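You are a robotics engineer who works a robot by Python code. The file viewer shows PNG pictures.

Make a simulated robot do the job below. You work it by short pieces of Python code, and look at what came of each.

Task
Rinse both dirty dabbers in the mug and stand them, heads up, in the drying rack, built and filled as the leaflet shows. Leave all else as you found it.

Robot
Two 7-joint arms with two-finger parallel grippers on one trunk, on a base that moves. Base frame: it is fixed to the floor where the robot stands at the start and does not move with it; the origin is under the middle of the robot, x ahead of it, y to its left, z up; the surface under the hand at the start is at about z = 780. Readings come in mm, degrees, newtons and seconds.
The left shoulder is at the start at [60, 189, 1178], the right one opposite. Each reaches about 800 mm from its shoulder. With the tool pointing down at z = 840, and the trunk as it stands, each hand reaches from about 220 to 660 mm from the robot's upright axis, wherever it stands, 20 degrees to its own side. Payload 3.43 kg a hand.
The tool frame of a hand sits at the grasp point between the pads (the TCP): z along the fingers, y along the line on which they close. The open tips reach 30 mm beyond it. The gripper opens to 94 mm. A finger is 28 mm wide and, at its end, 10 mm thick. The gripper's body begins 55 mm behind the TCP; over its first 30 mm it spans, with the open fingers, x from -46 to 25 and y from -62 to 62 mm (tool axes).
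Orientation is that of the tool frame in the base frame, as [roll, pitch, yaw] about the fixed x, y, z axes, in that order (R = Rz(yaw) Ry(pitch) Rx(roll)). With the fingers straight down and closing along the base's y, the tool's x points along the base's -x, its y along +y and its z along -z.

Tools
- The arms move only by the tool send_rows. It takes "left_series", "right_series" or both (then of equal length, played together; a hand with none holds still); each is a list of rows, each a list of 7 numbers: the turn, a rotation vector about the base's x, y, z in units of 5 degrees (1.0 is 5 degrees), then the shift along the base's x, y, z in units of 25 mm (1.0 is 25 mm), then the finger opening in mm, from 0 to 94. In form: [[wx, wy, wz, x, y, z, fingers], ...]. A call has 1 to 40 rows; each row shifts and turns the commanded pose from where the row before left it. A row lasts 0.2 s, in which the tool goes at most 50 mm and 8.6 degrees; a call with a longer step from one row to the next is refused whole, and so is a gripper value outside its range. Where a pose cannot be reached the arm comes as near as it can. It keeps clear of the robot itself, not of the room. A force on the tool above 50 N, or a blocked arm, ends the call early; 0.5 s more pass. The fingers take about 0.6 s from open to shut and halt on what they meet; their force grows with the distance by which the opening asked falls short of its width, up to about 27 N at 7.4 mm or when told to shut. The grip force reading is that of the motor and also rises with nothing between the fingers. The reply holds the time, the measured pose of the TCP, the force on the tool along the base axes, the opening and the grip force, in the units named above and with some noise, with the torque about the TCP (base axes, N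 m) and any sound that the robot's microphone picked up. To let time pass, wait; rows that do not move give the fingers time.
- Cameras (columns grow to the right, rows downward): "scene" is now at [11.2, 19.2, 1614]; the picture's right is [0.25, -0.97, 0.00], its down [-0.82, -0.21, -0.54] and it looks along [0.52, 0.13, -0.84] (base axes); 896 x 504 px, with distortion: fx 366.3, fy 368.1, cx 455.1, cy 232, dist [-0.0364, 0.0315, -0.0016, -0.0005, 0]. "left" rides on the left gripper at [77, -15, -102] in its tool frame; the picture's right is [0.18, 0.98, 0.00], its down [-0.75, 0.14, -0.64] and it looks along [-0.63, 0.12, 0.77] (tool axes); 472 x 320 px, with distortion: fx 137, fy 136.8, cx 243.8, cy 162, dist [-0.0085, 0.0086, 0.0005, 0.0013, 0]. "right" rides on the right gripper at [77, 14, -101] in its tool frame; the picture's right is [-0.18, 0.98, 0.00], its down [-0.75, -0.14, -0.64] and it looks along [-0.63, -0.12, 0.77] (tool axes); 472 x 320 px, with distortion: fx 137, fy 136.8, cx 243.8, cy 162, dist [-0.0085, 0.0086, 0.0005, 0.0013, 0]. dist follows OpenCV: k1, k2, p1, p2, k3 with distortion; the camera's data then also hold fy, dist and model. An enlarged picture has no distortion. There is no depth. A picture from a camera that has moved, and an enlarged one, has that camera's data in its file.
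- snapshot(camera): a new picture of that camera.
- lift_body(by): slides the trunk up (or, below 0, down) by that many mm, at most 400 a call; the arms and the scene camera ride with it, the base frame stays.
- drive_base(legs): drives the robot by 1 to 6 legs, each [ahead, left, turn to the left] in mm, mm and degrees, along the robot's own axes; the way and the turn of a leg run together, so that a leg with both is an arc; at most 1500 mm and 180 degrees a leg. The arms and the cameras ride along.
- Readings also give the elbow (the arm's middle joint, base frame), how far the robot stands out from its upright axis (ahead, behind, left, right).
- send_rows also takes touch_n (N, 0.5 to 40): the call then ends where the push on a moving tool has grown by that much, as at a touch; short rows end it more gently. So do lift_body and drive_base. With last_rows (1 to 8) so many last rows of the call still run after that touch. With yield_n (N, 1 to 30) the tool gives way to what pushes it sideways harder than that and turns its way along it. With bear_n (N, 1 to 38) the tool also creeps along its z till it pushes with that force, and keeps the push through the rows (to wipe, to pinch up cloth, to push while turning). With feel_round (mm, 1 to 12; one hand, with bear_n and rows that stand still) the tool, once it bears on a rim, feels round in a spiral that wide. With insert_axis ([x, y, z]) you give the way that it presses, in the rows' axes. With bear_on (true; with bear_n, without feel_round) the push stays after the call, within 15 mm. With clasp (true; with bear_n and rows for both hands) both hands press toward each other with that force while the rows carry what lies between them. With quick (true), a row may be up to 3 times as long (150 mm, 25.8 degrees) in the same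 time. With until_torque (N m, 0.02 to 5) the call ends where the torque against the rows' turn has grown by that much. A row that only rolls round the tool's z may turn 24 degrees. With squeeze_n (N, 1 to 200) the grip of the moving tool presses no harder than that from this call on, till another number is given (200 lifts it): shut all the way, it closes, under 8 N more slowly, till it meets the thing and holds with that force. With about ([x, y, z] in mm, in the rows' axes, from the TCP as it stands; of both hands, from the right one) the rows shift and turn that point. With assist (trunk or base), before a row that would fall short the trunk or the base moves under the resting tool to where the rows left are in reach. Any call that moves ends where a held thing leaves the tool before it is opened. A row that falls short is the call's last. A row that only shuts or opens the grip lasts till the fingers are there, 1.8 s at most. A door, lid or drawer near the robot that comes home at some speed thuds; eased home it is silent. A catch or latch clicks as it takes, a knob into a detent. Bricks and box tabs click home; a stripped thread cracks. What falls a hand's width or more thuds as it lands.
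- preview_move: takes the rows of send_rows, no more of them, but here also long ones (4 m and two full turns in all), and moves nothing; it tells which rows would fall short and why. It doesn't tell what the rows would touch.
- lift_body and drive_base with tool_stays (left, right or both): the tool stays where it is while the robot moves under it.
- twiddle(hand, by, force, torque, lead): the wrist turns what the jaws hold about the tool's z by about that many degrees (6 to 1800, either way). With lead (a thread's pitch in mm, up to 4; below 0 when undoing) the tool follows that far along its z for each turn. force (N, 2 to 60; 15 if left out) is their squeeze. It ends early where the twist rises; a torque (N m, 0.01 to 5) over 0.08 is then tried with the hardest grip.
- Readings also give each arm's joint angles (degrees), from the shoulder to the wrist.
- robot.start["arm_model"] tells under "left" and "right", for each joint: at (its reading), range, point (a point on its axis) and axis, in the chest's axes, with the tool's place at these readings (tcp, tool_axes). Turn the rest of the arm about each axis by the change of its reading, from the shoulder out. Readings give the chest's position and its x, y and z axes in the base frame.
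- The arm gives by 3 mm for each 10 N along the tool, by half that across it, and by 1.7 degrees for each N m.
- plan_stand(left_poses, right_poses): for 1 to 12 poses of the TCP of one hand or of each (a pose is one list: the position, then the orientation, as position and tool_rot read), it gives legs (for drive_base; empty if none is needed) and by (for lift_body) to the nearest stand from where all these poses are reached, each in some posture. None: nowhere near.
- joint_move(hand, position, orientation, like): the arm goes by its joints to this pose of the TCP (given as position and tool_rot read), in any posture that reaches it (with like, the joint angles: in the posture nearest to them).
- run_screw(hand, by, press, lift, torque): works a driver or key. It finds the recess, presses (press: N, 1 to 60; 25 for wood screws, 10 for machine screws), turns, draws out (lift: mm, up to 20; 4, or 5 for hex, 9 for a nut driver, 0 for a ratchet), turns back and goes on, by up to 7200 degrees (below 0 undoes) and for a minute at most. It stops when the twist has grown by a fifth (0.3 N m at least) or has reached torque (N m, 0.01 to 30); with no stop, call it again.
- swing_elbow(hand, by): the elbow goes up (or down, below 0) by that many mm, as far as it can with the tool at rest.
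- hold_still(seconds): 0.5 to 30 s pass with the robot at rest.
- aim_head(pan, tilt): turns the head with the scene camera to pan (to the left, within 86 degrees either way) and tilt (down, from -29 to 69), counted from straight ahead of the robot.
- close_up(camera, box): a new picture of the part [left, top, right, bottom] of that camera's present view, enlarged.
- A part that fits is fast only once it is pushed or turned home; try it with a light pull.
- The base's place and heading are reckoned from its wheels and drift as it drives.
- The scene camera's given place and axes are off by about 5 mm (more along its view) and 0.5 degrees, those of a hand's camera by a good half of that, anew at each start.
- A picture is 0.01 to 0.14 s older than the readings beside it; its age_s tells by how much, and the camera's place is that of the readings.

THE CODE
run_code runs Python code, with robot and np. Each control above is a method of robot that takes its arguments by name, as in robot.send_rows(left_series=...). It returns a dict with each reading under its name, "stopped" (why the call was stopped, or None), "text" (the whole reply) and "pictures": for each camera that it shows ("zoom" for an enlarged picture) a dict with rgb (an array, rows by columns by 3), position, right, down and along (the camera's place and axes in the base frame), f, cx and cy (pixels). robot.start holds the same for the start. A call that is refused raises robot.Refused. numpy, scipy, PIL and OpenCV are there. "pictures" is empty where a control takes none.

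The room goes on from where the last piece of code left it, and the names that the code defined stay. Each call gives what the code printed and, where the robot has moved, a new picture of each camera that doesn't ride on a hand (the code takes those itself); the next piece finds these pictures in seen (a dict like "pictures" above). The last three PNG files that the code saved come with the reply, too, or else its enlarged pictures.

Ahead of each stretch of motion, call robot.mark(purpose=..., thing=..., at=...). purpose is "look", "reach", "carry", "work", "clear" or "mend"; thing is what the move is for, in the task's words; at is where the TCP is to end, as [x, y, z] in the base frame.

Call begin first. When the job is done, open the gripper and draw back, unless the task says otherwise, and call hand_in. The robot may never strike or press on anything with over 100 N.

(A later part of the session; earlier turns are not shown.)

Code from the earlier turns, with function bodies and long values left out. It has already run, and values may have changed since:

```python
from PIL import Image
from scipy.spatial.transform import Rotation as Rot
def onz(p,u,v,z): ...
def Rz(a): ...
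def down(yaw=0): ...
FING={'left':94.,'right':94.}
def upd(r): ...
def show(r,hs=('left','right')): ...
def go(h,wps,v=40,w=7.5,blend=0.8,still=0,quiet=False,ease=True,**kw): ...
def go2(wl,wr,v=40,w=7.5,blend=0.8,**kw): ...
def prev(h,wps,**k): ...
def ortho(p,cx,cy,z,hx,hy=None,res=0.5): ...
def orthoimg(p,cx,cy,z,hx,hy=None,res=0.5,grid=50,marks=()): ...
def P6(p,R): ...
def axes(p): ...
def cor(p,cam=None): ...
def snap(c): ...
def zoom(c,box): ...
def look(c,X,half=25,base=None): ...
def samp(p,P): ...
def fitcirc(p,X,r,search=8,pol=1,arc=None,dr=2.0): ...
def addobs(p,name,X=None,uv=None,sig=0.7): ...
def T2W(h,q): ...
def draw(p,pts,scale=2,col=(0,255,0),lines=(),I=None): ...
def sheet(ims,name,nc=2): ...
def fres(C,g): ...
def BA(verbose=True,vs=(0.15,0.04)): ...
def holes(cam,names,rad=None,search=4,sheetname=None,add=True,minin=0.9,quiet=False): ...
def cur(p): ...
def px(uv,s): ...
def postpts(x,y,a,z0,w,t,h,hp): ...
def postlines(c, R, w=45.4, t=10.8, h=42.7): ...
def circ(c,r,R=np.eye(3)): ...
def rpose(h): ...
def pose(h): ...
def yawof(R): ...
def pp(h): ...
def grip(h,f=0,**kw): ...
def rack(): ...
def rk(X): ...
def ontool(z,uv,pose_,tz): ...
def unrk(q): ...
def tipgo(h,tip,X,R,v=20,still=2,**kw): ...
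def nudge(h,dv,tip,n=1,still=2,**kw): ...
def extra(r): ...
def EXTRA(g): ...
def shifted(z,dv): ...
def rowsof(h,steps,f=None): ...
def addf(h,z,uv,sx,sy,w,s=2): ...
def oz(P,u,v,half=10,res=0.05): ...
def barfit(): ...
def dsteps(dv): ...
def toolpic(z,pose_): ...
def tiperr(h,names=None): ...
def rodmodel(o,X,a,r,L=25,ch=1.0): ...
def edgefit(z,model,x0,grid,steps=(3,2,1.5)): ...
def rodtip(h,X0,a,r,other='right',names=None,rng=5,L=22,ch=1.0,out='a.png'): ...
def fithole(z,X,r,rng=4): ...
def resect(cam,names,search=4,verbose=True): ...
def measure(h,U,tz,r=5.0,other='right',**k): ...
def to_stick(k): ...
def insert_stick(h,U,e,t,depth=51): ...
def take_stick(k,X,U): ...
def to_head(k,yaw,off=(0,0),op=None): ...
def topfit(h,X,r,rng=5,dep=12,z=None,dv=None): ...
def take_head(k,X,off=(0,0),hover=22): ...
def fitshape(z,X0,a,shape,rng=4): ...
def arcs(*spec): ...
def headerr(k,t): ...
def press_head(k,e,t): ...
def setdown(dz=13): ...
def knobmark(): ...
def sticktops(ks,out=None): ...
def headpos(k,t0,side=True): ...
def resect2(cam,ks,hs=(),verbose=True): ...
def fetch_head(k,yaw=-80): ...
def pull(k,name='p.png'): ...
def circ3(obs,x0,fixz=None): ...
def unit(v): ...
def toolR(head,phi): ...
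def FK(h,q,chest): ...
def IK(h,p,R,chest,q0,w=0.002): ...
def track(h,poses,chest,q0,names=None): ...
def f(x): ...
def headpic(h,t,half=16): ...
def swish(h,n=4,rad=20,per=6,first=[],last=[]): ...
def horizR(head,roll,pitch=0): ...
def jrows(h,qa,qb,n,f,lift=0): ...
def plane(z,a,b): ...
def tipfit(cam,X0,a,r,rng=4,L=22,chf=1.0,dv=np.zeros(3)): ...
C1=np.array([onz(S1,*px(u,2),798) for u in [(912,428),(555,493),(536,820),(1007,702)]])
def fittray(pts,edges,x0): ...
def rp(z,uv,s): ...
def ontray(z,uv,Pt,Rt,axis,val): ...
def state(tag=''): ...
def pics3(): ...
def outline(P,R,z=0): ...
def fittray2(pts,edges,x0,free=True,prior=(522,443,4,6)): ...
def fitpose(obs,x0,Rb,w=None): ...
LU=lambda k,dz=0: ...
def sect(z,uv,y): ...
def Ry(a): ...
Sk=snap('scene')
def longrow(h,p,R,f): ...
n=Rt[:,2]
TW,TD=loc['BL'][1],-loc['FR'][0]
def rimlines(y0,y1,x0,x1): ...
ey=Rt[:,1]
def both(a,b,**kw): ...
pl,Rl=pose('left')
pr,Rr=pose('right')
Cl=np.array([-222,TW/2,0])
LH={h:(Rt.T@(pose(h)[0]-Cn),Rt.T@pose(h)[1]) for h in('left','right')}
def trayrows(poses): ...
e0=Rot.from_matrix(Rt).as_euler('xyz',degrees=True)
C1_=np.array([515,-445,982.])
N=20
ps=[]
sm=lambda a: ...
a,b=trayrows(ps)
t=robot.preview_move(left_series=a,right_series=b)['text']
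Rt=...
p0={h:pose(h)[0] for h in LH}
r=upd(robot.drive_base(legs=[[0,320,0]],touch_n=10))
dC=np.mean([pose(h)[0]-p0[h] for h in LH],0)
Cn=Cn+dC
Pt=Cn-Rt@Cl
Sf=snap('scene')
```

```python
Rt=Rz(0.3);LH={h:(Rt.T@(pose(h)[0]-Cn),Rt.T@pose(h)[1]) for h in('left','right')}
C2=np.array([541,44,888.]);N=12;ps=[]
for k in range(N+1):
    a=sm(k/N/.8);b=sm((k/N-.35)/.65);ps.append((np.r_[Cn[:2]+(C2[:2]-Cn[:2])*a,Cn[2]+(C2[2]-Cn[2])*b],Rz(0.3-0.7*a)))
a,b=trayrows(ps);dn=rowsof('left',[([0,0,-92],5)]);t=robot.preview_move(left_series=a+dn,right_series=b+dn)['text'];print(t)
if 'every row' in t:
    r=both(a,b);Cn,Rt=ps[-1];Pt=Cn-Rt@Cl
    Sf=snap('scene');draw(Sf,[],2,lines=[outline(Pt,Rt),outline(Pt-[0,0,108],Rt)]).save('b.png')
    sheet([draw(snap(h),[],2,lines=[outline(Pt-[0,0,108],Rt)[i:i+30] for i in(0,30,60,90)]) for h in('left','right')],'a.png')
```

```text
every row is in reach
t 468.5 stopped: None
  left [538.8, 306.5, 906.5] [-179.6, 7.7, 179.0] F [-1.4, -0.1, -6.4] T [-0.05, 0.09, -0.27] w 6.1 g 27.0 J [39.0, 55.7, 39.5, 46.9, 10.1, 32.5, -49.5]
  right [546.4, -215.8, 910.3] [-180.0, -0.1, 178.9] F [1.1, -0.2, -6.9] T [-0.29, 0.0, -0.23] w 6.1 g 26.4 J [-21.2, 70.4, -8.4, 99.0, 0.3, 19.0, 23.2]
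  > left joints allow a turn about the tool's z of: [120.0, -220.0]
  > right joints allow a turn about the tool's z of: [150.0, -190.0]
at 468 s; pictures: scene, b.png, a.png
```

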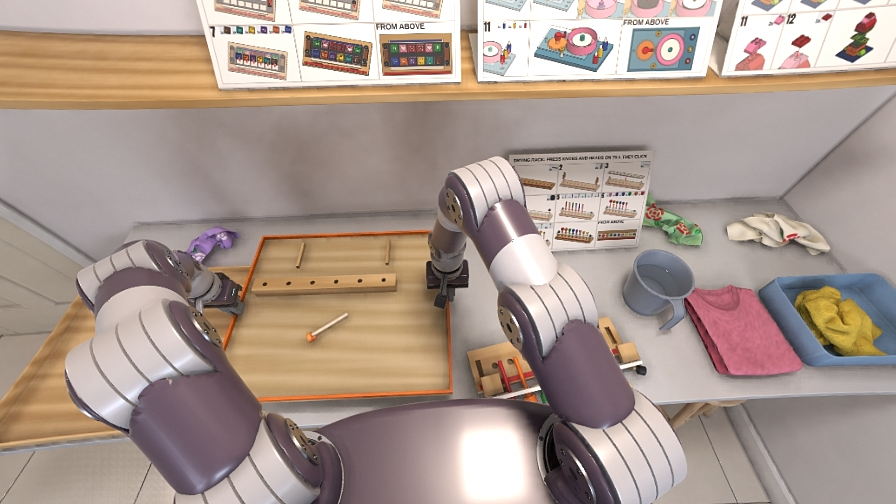

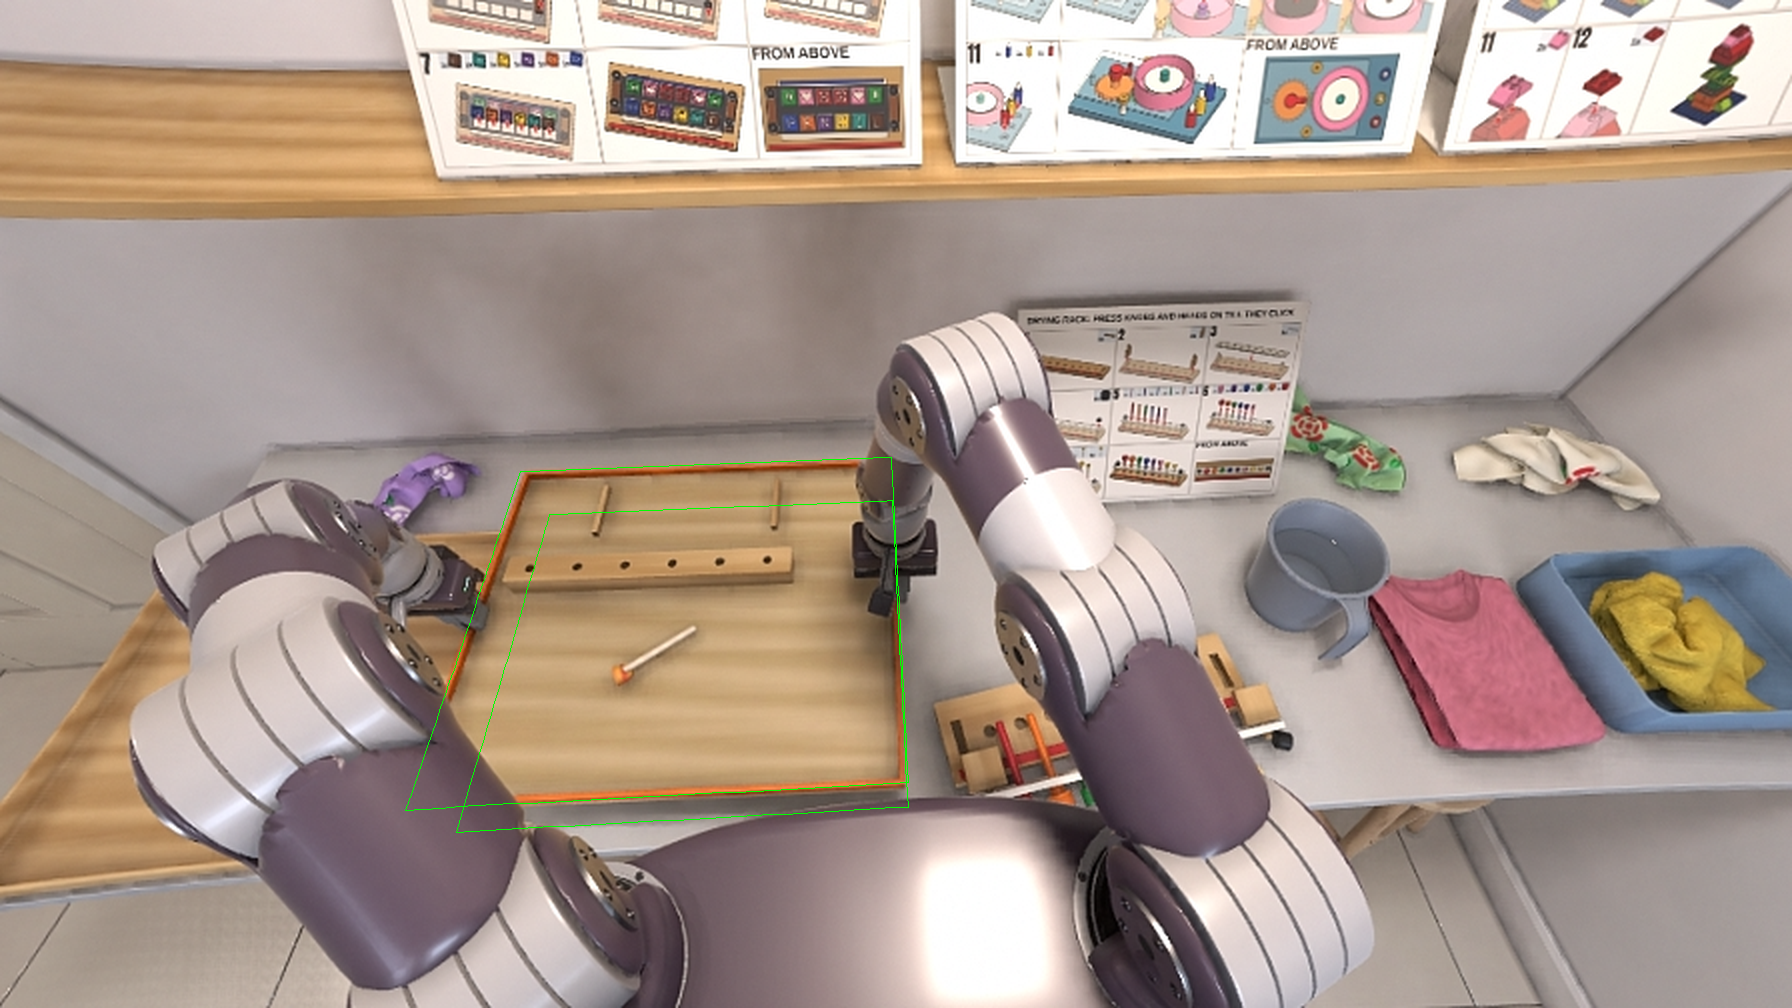

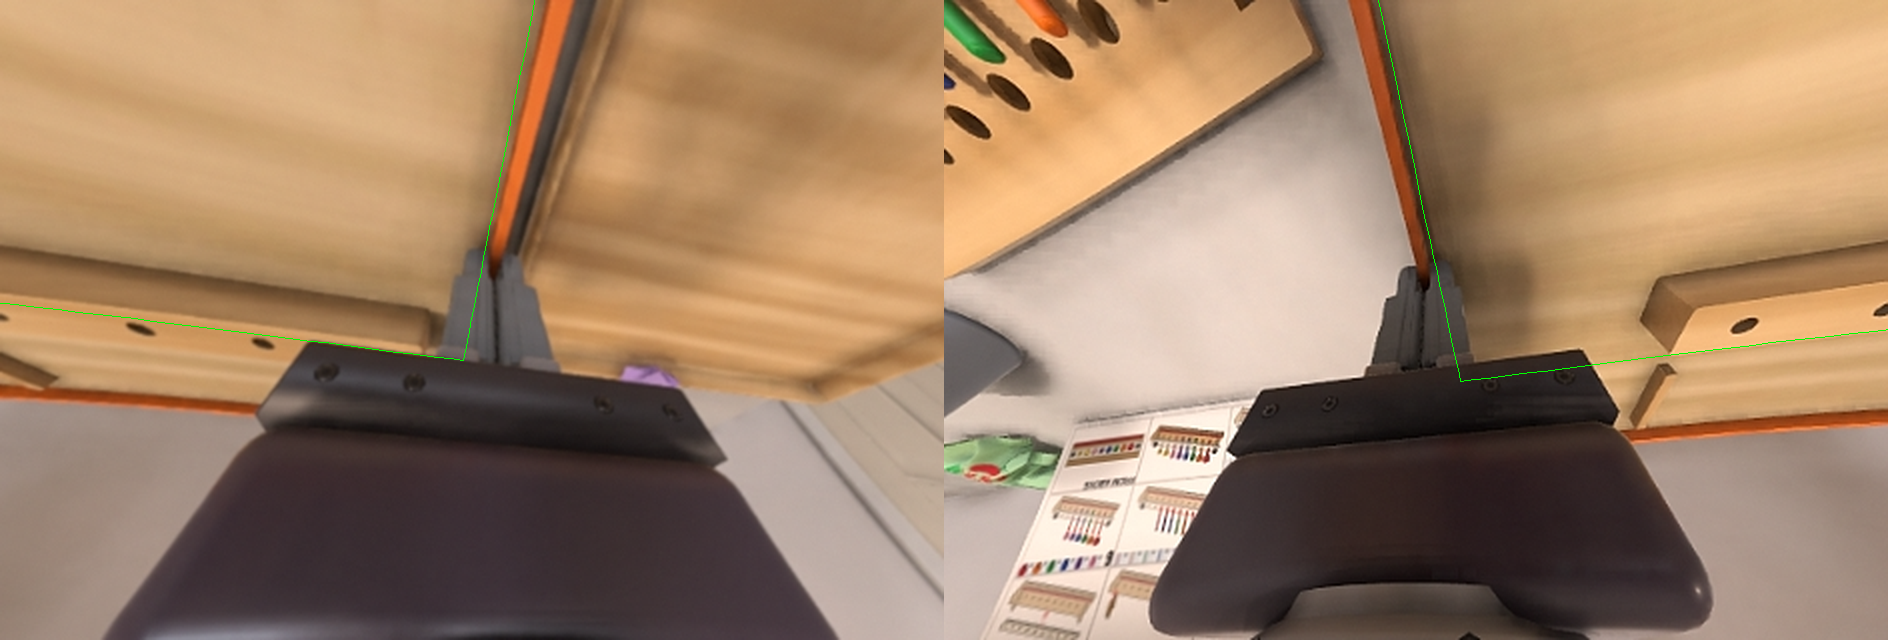

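```python
dn=rowsof('left',[([0,0,-8],1),([0,0,-54],3),([0,0,-14],2)]);r=both(dn,dn)
dl=pose('left')[0][2]-817;dr=pose('right')[0][2]-817;print(dl,dr)
r=both(rowsof('left',[([0,0,-dl-1],8)]),rowsof('right',[([0,0,-dr-1],8)]),touch_n=8)
Sf=snap('scene');draw(Sf,[],2,lines=[np.r_[C1,C1[:1]]]).save('b.png')
```

```text
t 470.2 stopped: None
  left [538.9, 305.1, 830.7] [-179.4, 7.7, 179.1] F [-1.4, -4.0, -5.9] T [-0.17, 0.12, -0.2] w 6.1 g 27.0 J [38.9, 71.9, 34.5, 37.5, 10.9, 30.8, -50.3]
  right [547.2, -218.0, 835.0] [179.9, -0.2, 179.0] F [0.9, 4.1, -7.9] T [-0.26, -0.03, -0.25] w 6.1 g 26.7 J [-20.9, 81.9, -6.5, 88.5, 0.7, 15.8, 22.5]
  > left joints allow a turn about the tool's z of: [120.0, -220.0]
  > right joints allow a turn about the tool's z of: [150.0, -190.0]
11.988766388872477 19.241789113805794
t 472.5 stopped: stopped in row 8 (left hand): the force on the tool changed by as much as was asked; the commanded pose now lies on the row's line, as far along as the tool got
  left [537.5, 306.3, 820.9] [-179.7, 8.2, 179.1] F [-1.0, -1.2, -7.3] T [0.08, 0.22, -0.24] w 6.1 g 27.3 J [38.9, 73.6, 34.4, 36.6, 11.4, 29.8, -50.8]
  right [546.8, -218.2, 819.7] [179.5, 0.5, 179.0] F [1.0, 1.2, -6.3] T [-0.25, -0.25, -0.33] w 6.1 g 27.5 J [-20.9, 84.2, -5.9, 86.6, 1.5, 14.2, 21.7]
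  > left joints allow a turn about the tool's z of: [120.0, -220.0]
  > right joints allow a turn about the tool's z of: [150.0, -190.0]
  > stopped in row 8 (left hand): the force on the tool changed by as much as was asked; the commanded pose now lies on the row's line, as far along as the tool got
at 473 s; pictures: scene, b.png
```

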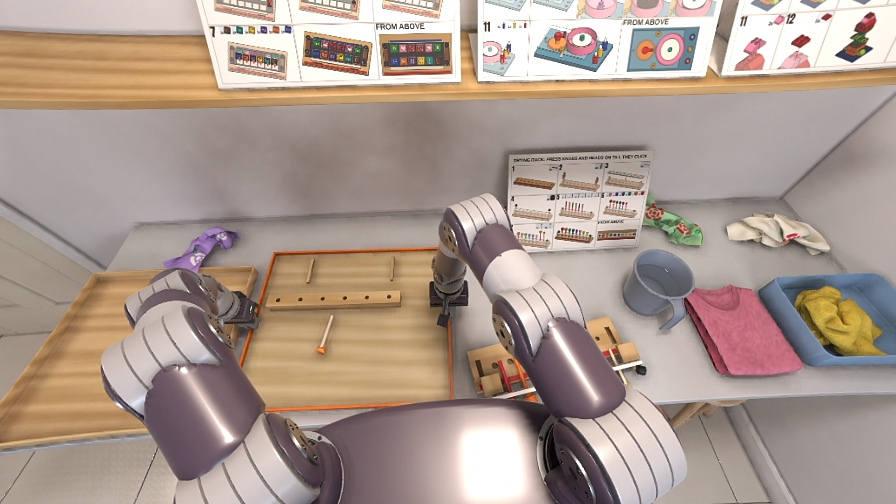

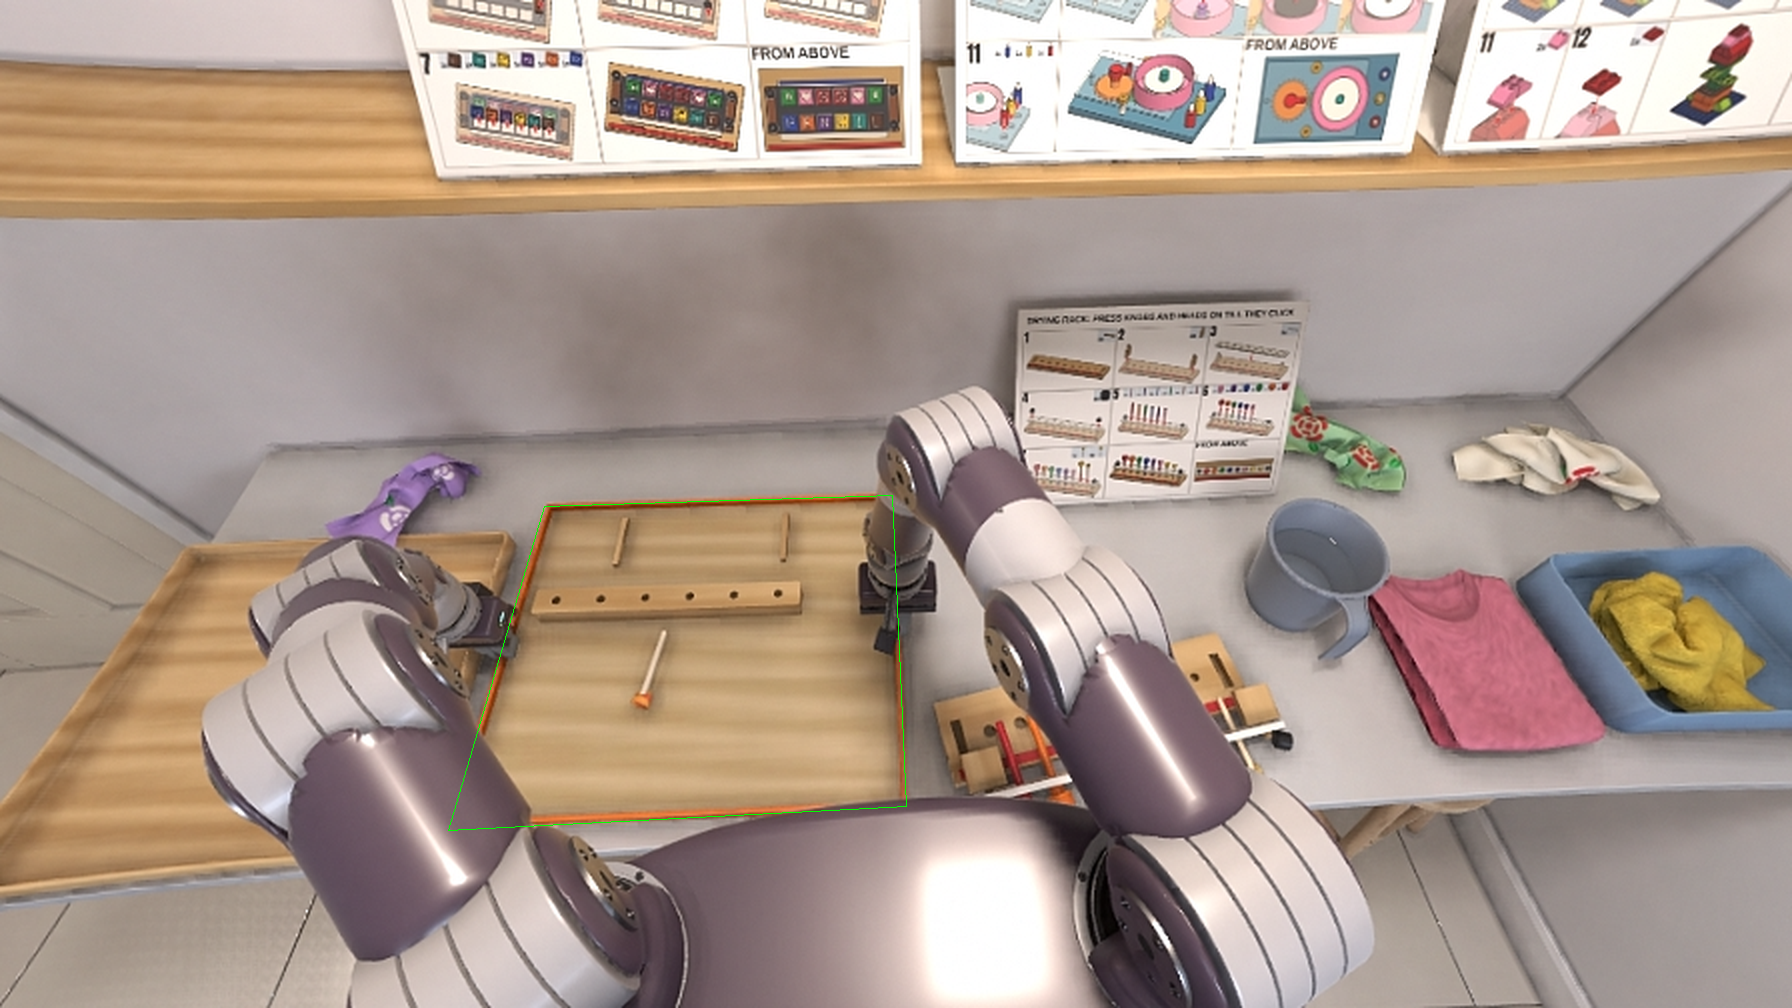

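```python
dn=rowsof('left',[([0,0,-2.5],2)]);r=both(dn+[[0]*6+[18.]],dn+[[0]*6+[18.]])
pl,Rl=pose('left');pr,Rr=pose('right')
robot.mark(purpose='clear',thing='the tray',at=[330.,130.,950.])
r=go2([(pl+[0,0,40],Rl,20),([330,130,950],toolR(100,-25),36)],[(pr+[0,0,45],Rr,20),([480,-400,960],down(-30),30),([400,-680,1000],down(-60),36)],v=38,w=7)
Lf=snap('left');draw(Lf,[],3).save('a.png')
Sf=snap('scene');zR_=look('scene',[390,-450,800],215);draw(zR_,[],2).save('b.png');draw(snap('right'),[],3).save('c.png')
```

```text
t 474.5 stopped: None
  left [538.1, 305.4, 820.1] [-179.7, 8.0, 178.9] F [-0.3, 0.1, -0.3] T [-0.01, 0.0, 0.01] w 17.9 g 0.0 J [38.9, 74.6, 33.6, 36.0, 11.1, 30.2, -50.6]
  right [547.0, -219.8, 817.5] [-179.8, -0.3, 179.0] F [0.2, 0.2, -0.2] T [0.03, 0.01, -0.02] w 17.7 g 0.1 J [-20.8, 85.0, -6.2, 85.1, 0.0, 16.2, 23.1]
  > left joints allow a turn about the tool's z of: [120.0, -220.0]
  > right joints allow a turn about the tool's z of: [150.0, -190.0]
t 479.6 stopped: None
  left [330.2, 128.4, 952.3] [179.9, 24.6, 99.9] F [-0.7, 0.3, 0.4] T [0.0, 0.01, 0.0] w 35.7 g 0.0 J [50.1, 4.4, 85.0, 74.7, 31.6, 37.0, -160.3]
  right [400.2, -678.0, 1000.2] [179.9, 0.2, 120.1] F [0.4, 0.3, 0.2] T [-0.03, 0.03, 0.02] w 36.0 g 0.1 J [51.1, 49.2, -1.1, 111.9, 0.2, 19.8, 9.8]
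  > left joints allow a turn about the tool's z of: [10.0, -360.0]
  > right joints allow a turn about the tool's z of: [160.0, -180.0]
at 480 s; pictures: scene, a.png, b.png, c.png
```

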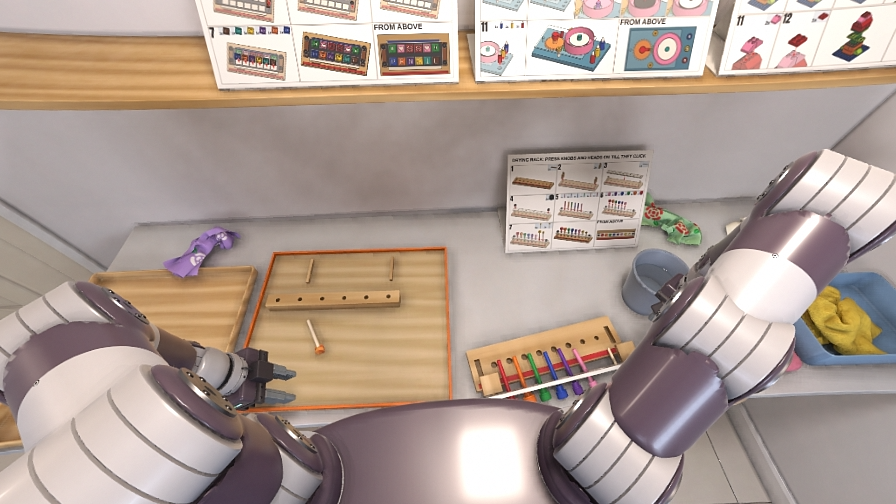

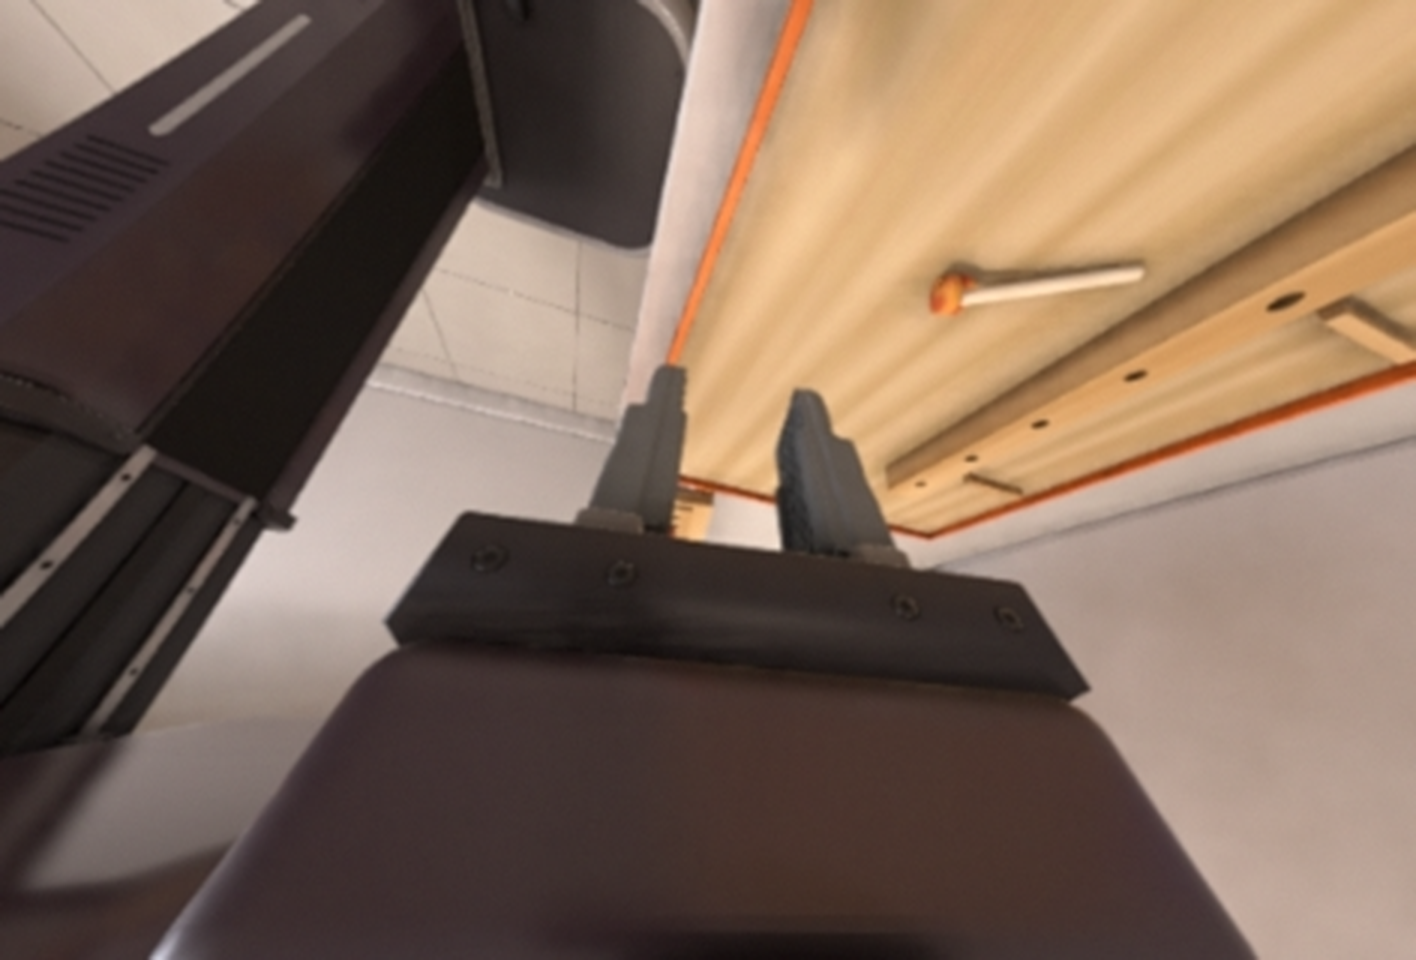

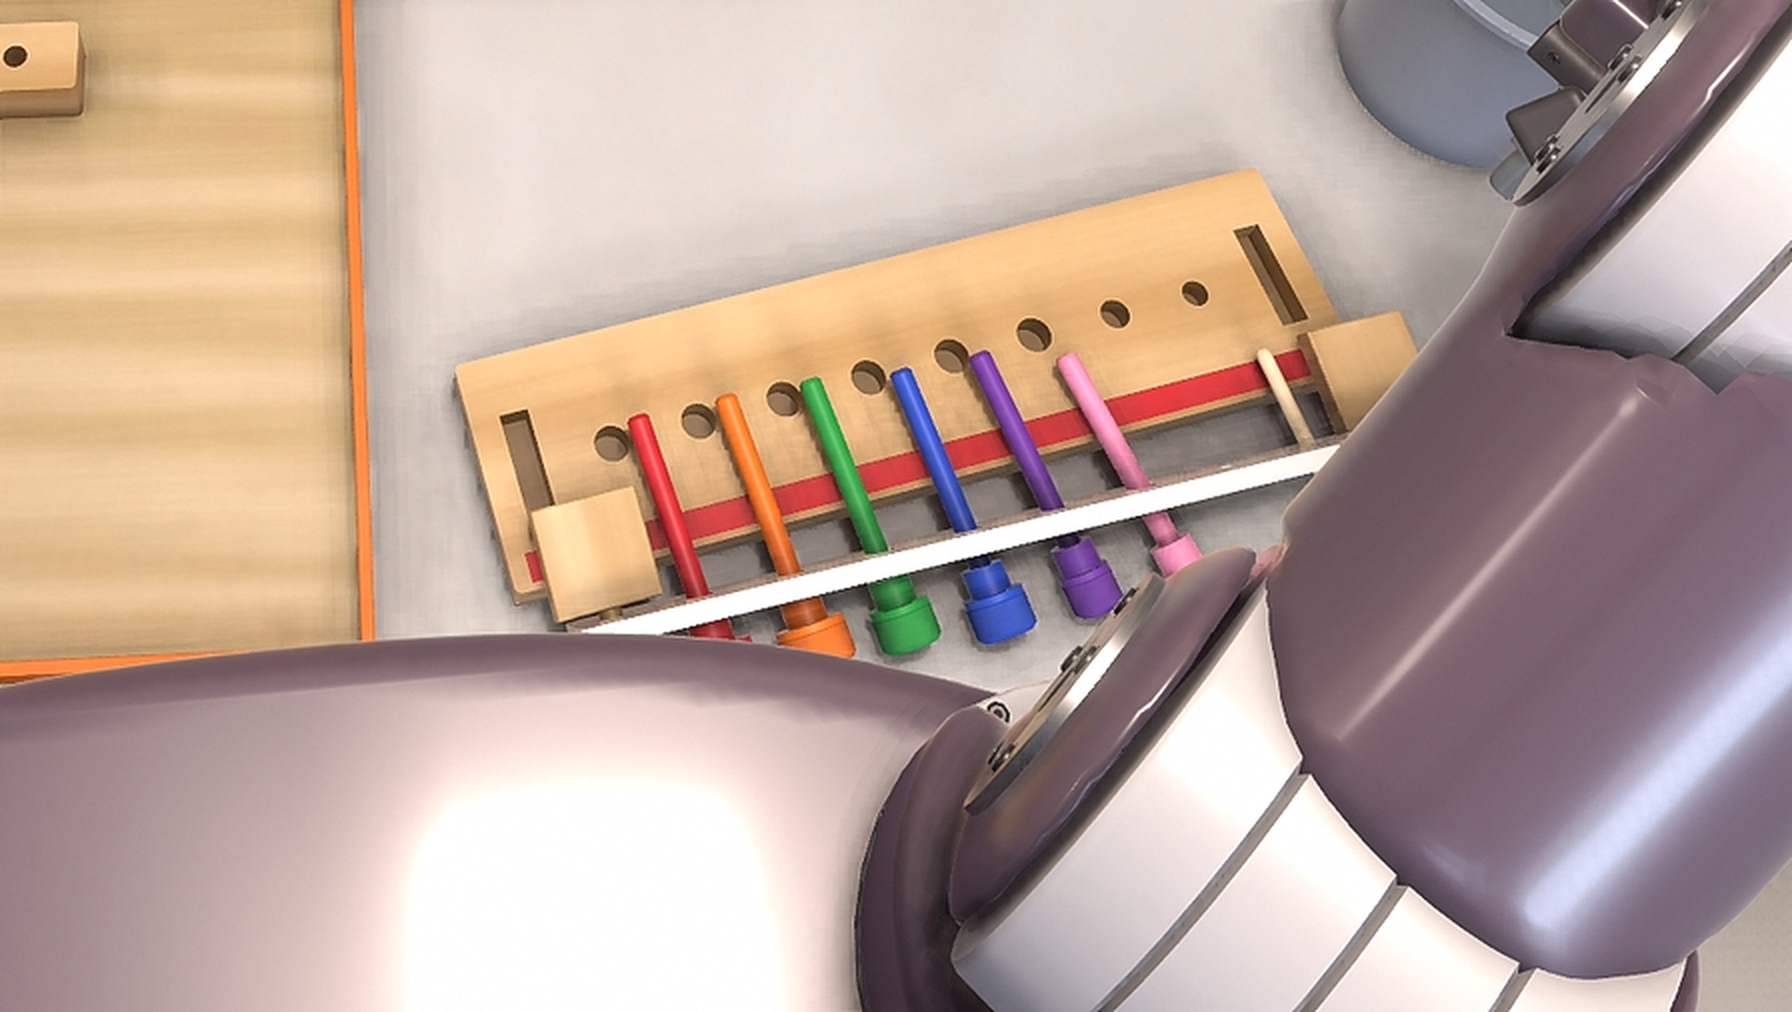

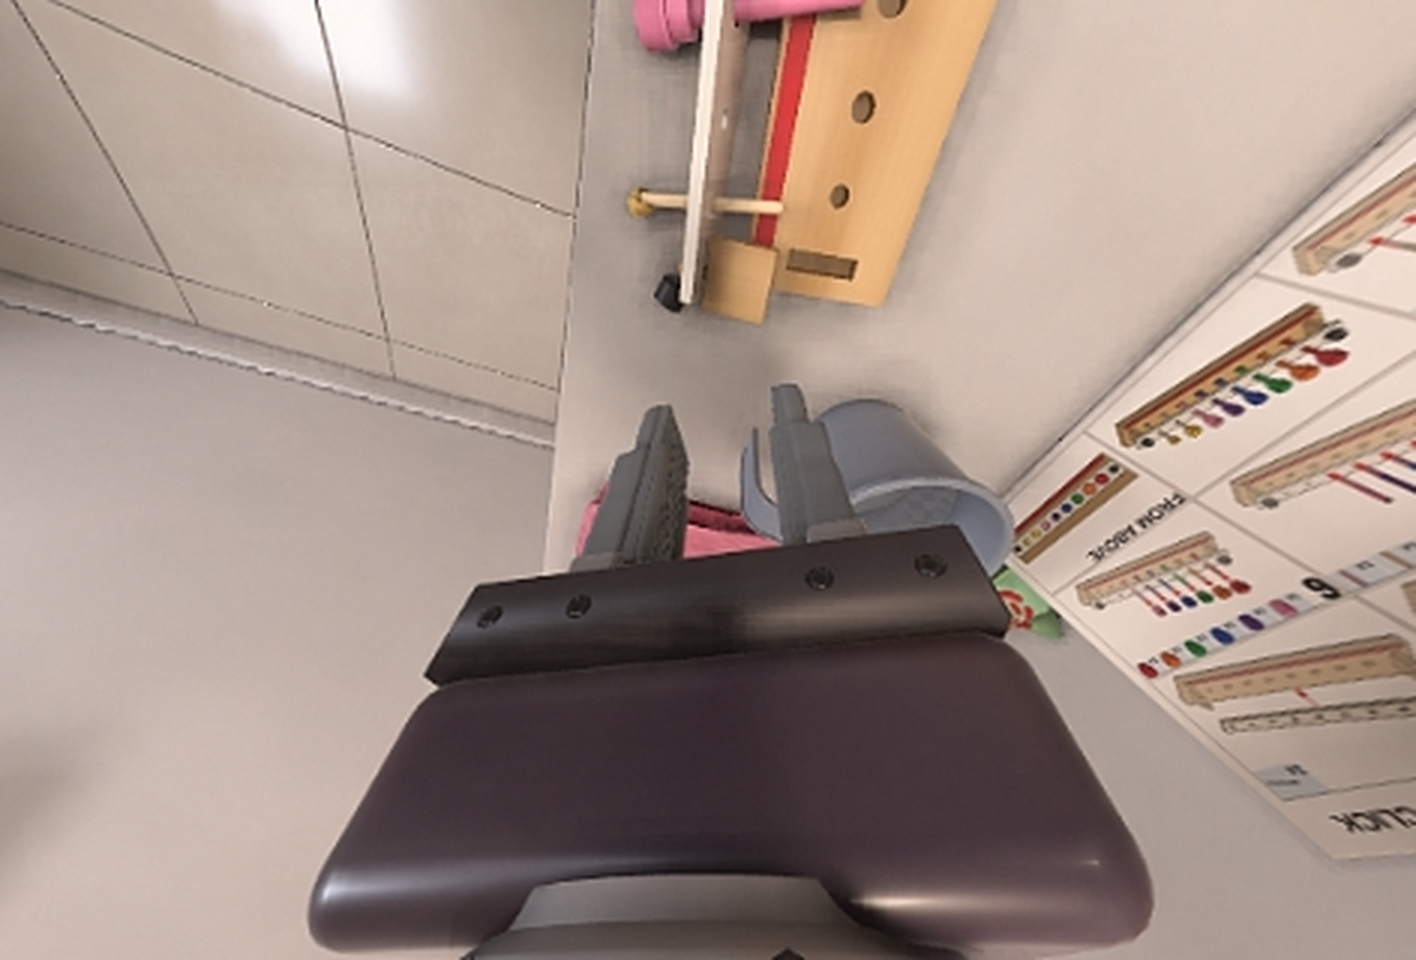

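```python
print(r['robot x, y, heading'],r['stands out'],r['chest position'])
zK=zoom('left',[133,0,212,53.5]);I=draw(zK,[],2);Image.fromarray(np.clip(np.array(I).astype(float)*2,0,255).astype('uint8')).save('a.png')
print(onz(Lf,*px((518,8),3),208))
for nm,uv in(('dark table leg 1',(372,368)),('leg 2',(408,805)),('cabinet corner',(324,296)),('leg3',(70,930))): print(nm,onz(Sk,*px(uv,2),0))
print('dark table top corner',onz(Sk,*px((80,112),2),750),onz(Sk,*px((5,880),2),750))
draw(look('scene',[480,110,795],60),[],1.2).save('b.png');draw(look('right',[340,-630,800],50),[],2).save('c.png')
```

```text
[82.9, -191.4, 1.2] [359.0, 231.0, 456.0, 544.0] [84.9, -194.6, 1264.2]
[ 40.7 -99.4 208. ]
dark table leg 1 [-982.   876.7    0. ]
leg 2 [-982.6 -223.     0. ]
cabinet corner [-1089.8  1147.3     0. ]
leg3 [-1587.3  -228.      0. ]
dark table top corner [-924.9  918.9  750. ] [-924.2 -255.3  750. ]
at 480 s; pictures: a.png, b.png, c.png
```

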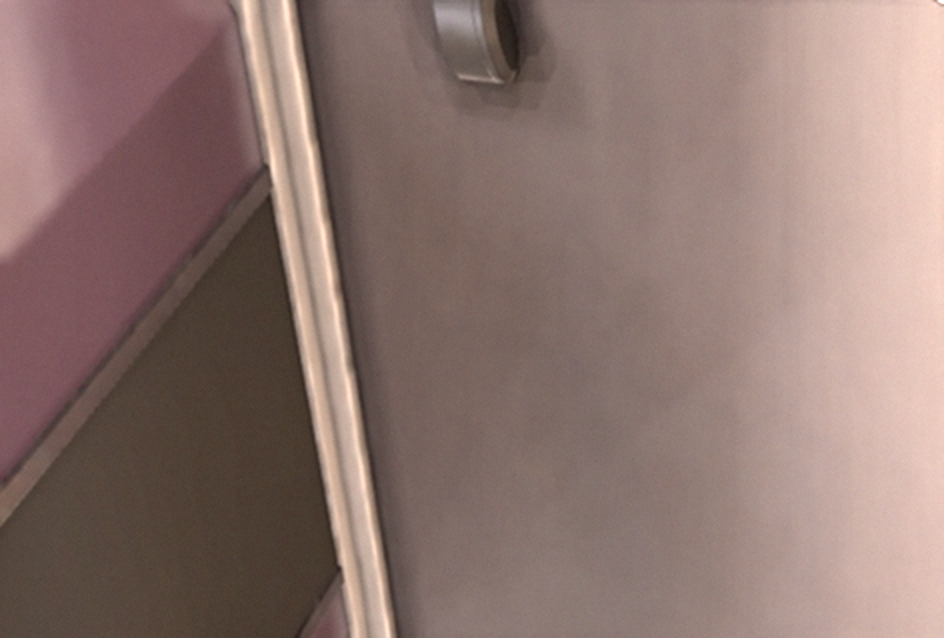

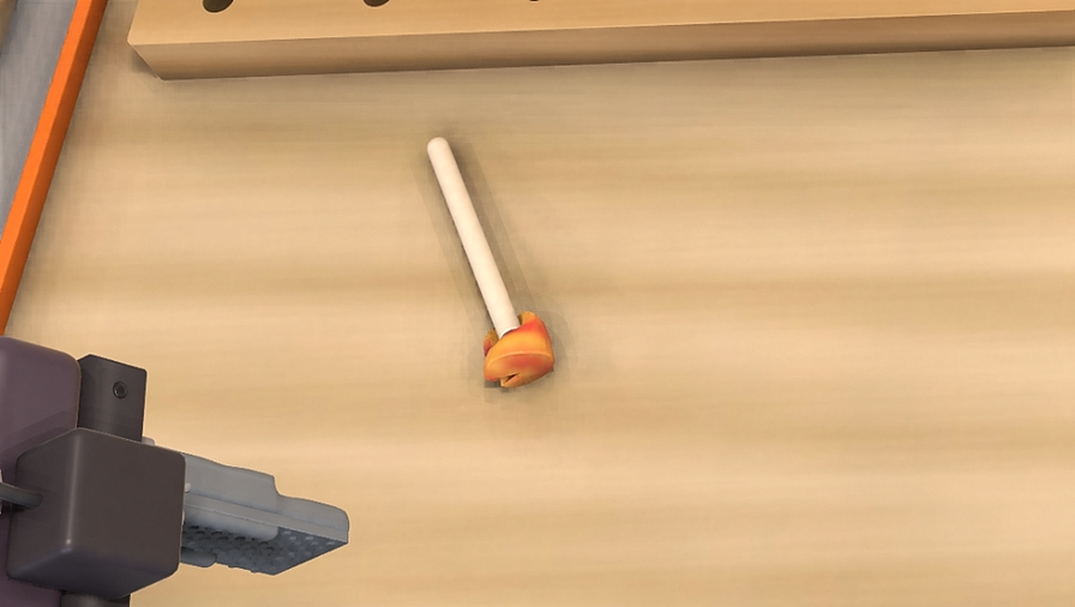

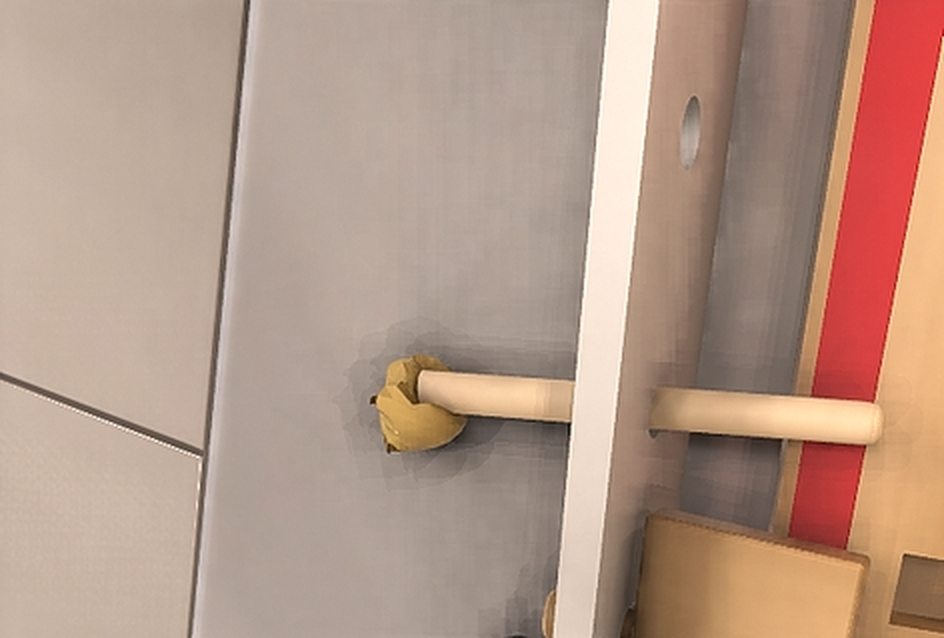

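```python
robot.mark(purpose='mend',thing='the knob on the deck: tuck the hands for driving',at=[380.,-420.,1000.])
r=go('right',[([380,-430,1000],down(0),36)],v=40)
r=upd(robot.aim_head(pan=-86,tilt=55));Sk2=snap('scene');draw(Sk2,[[-330,-540,0],[-560,-740,0],[-100,-740,0]],2).save('a.png')
```

```text
t 482.4 stopped: None
  right [378.3, -431.6, 998.7] [179.8, -0.2, 179.6] F [0.1, 0.0, 0.6] T [-0.01, -0.01, 0.02] w 36.0 g 0.1 J [13.7, 33.9, 13.9, 138.4, -2.4, -6.0, -9.8]
  > right joints allow a turn about the tool's z of: [180.0, -320.0]
at 484 s; pictures: scene, a.png
```

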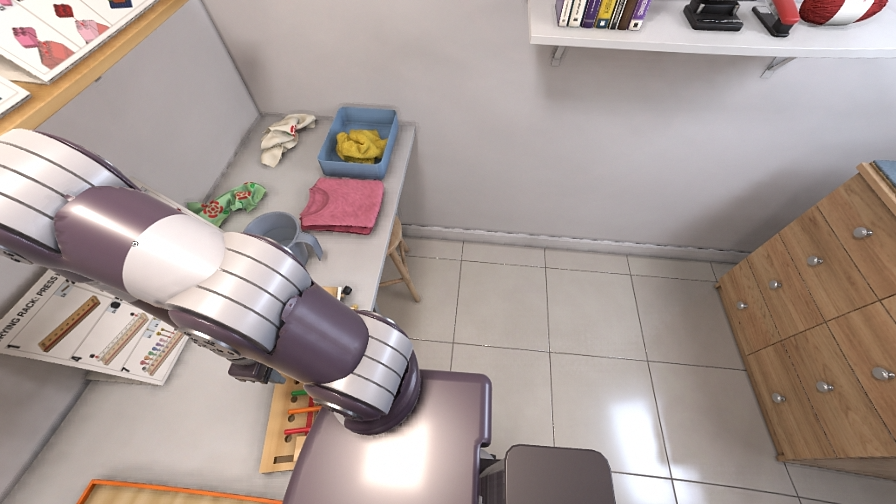

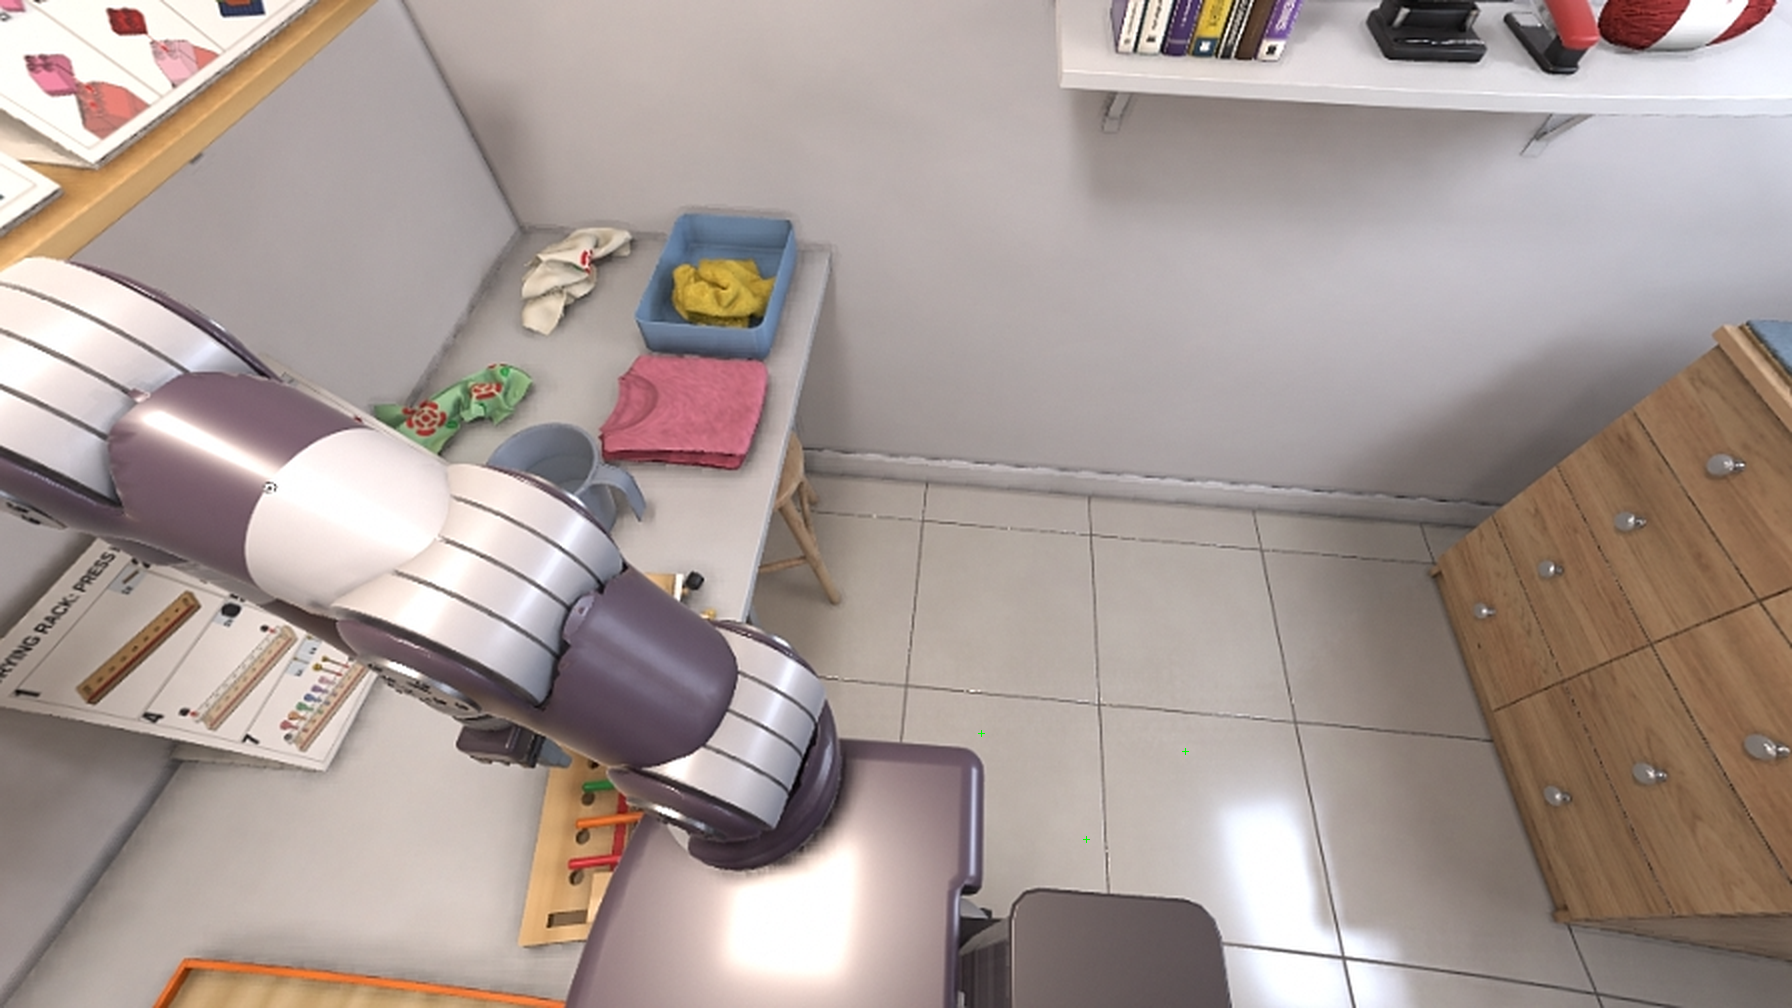

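```python
robot.mark(purpose='mend',thing='roll the knob off the deck',at=[-100.,-320.,950.])
r=upd(robot.aim_head(pan=70,tilt=66))
r=upd(robot.drive_base(legs=[[-430,0,0]]));print(r['time_s'],r['robot x, y, heading'],extra(r))
def tobase(X,r):
    x,y,h=r['robot x, y, heading'];return Rz(-h)@(np.array(X)-[x,y,0])
def fromb(X,r):
    x,y,h=r['robot x, y, heading'];return Rz(h)@np.array(X,float)+[x,y,0]
r=go('left',[(fromb([215,290,900],r),toolR(75,-5),36)],quiet=True)
z0_=look('left',fromb([-40,93,208],r),120)
r=upd(robot.drive_base(legs=[[0,-450,0]]));print(r['time_s'],r['robot x, y, heading'],extra(r))
z1_=look('left',fromb([-40,93,208],r),120)
br_=lambda I:Image.fromarray(np.clip(np.array(I).astype(float)*1.8,0,255).astype('uint8'))
sheet([br_(draw(z0_,[],2)),br_(draw(z1_,[fromb([-40,93,208],r)],2))],'a.png');draw(snap('left'),[],3).save('b.png')
```

```text
490.2 [-347.5, -201.2, 1.3] []
494.8 [-332.7, -643.9, 0.9] []
at 495 s; pictures: scene, a.png, b.png
```

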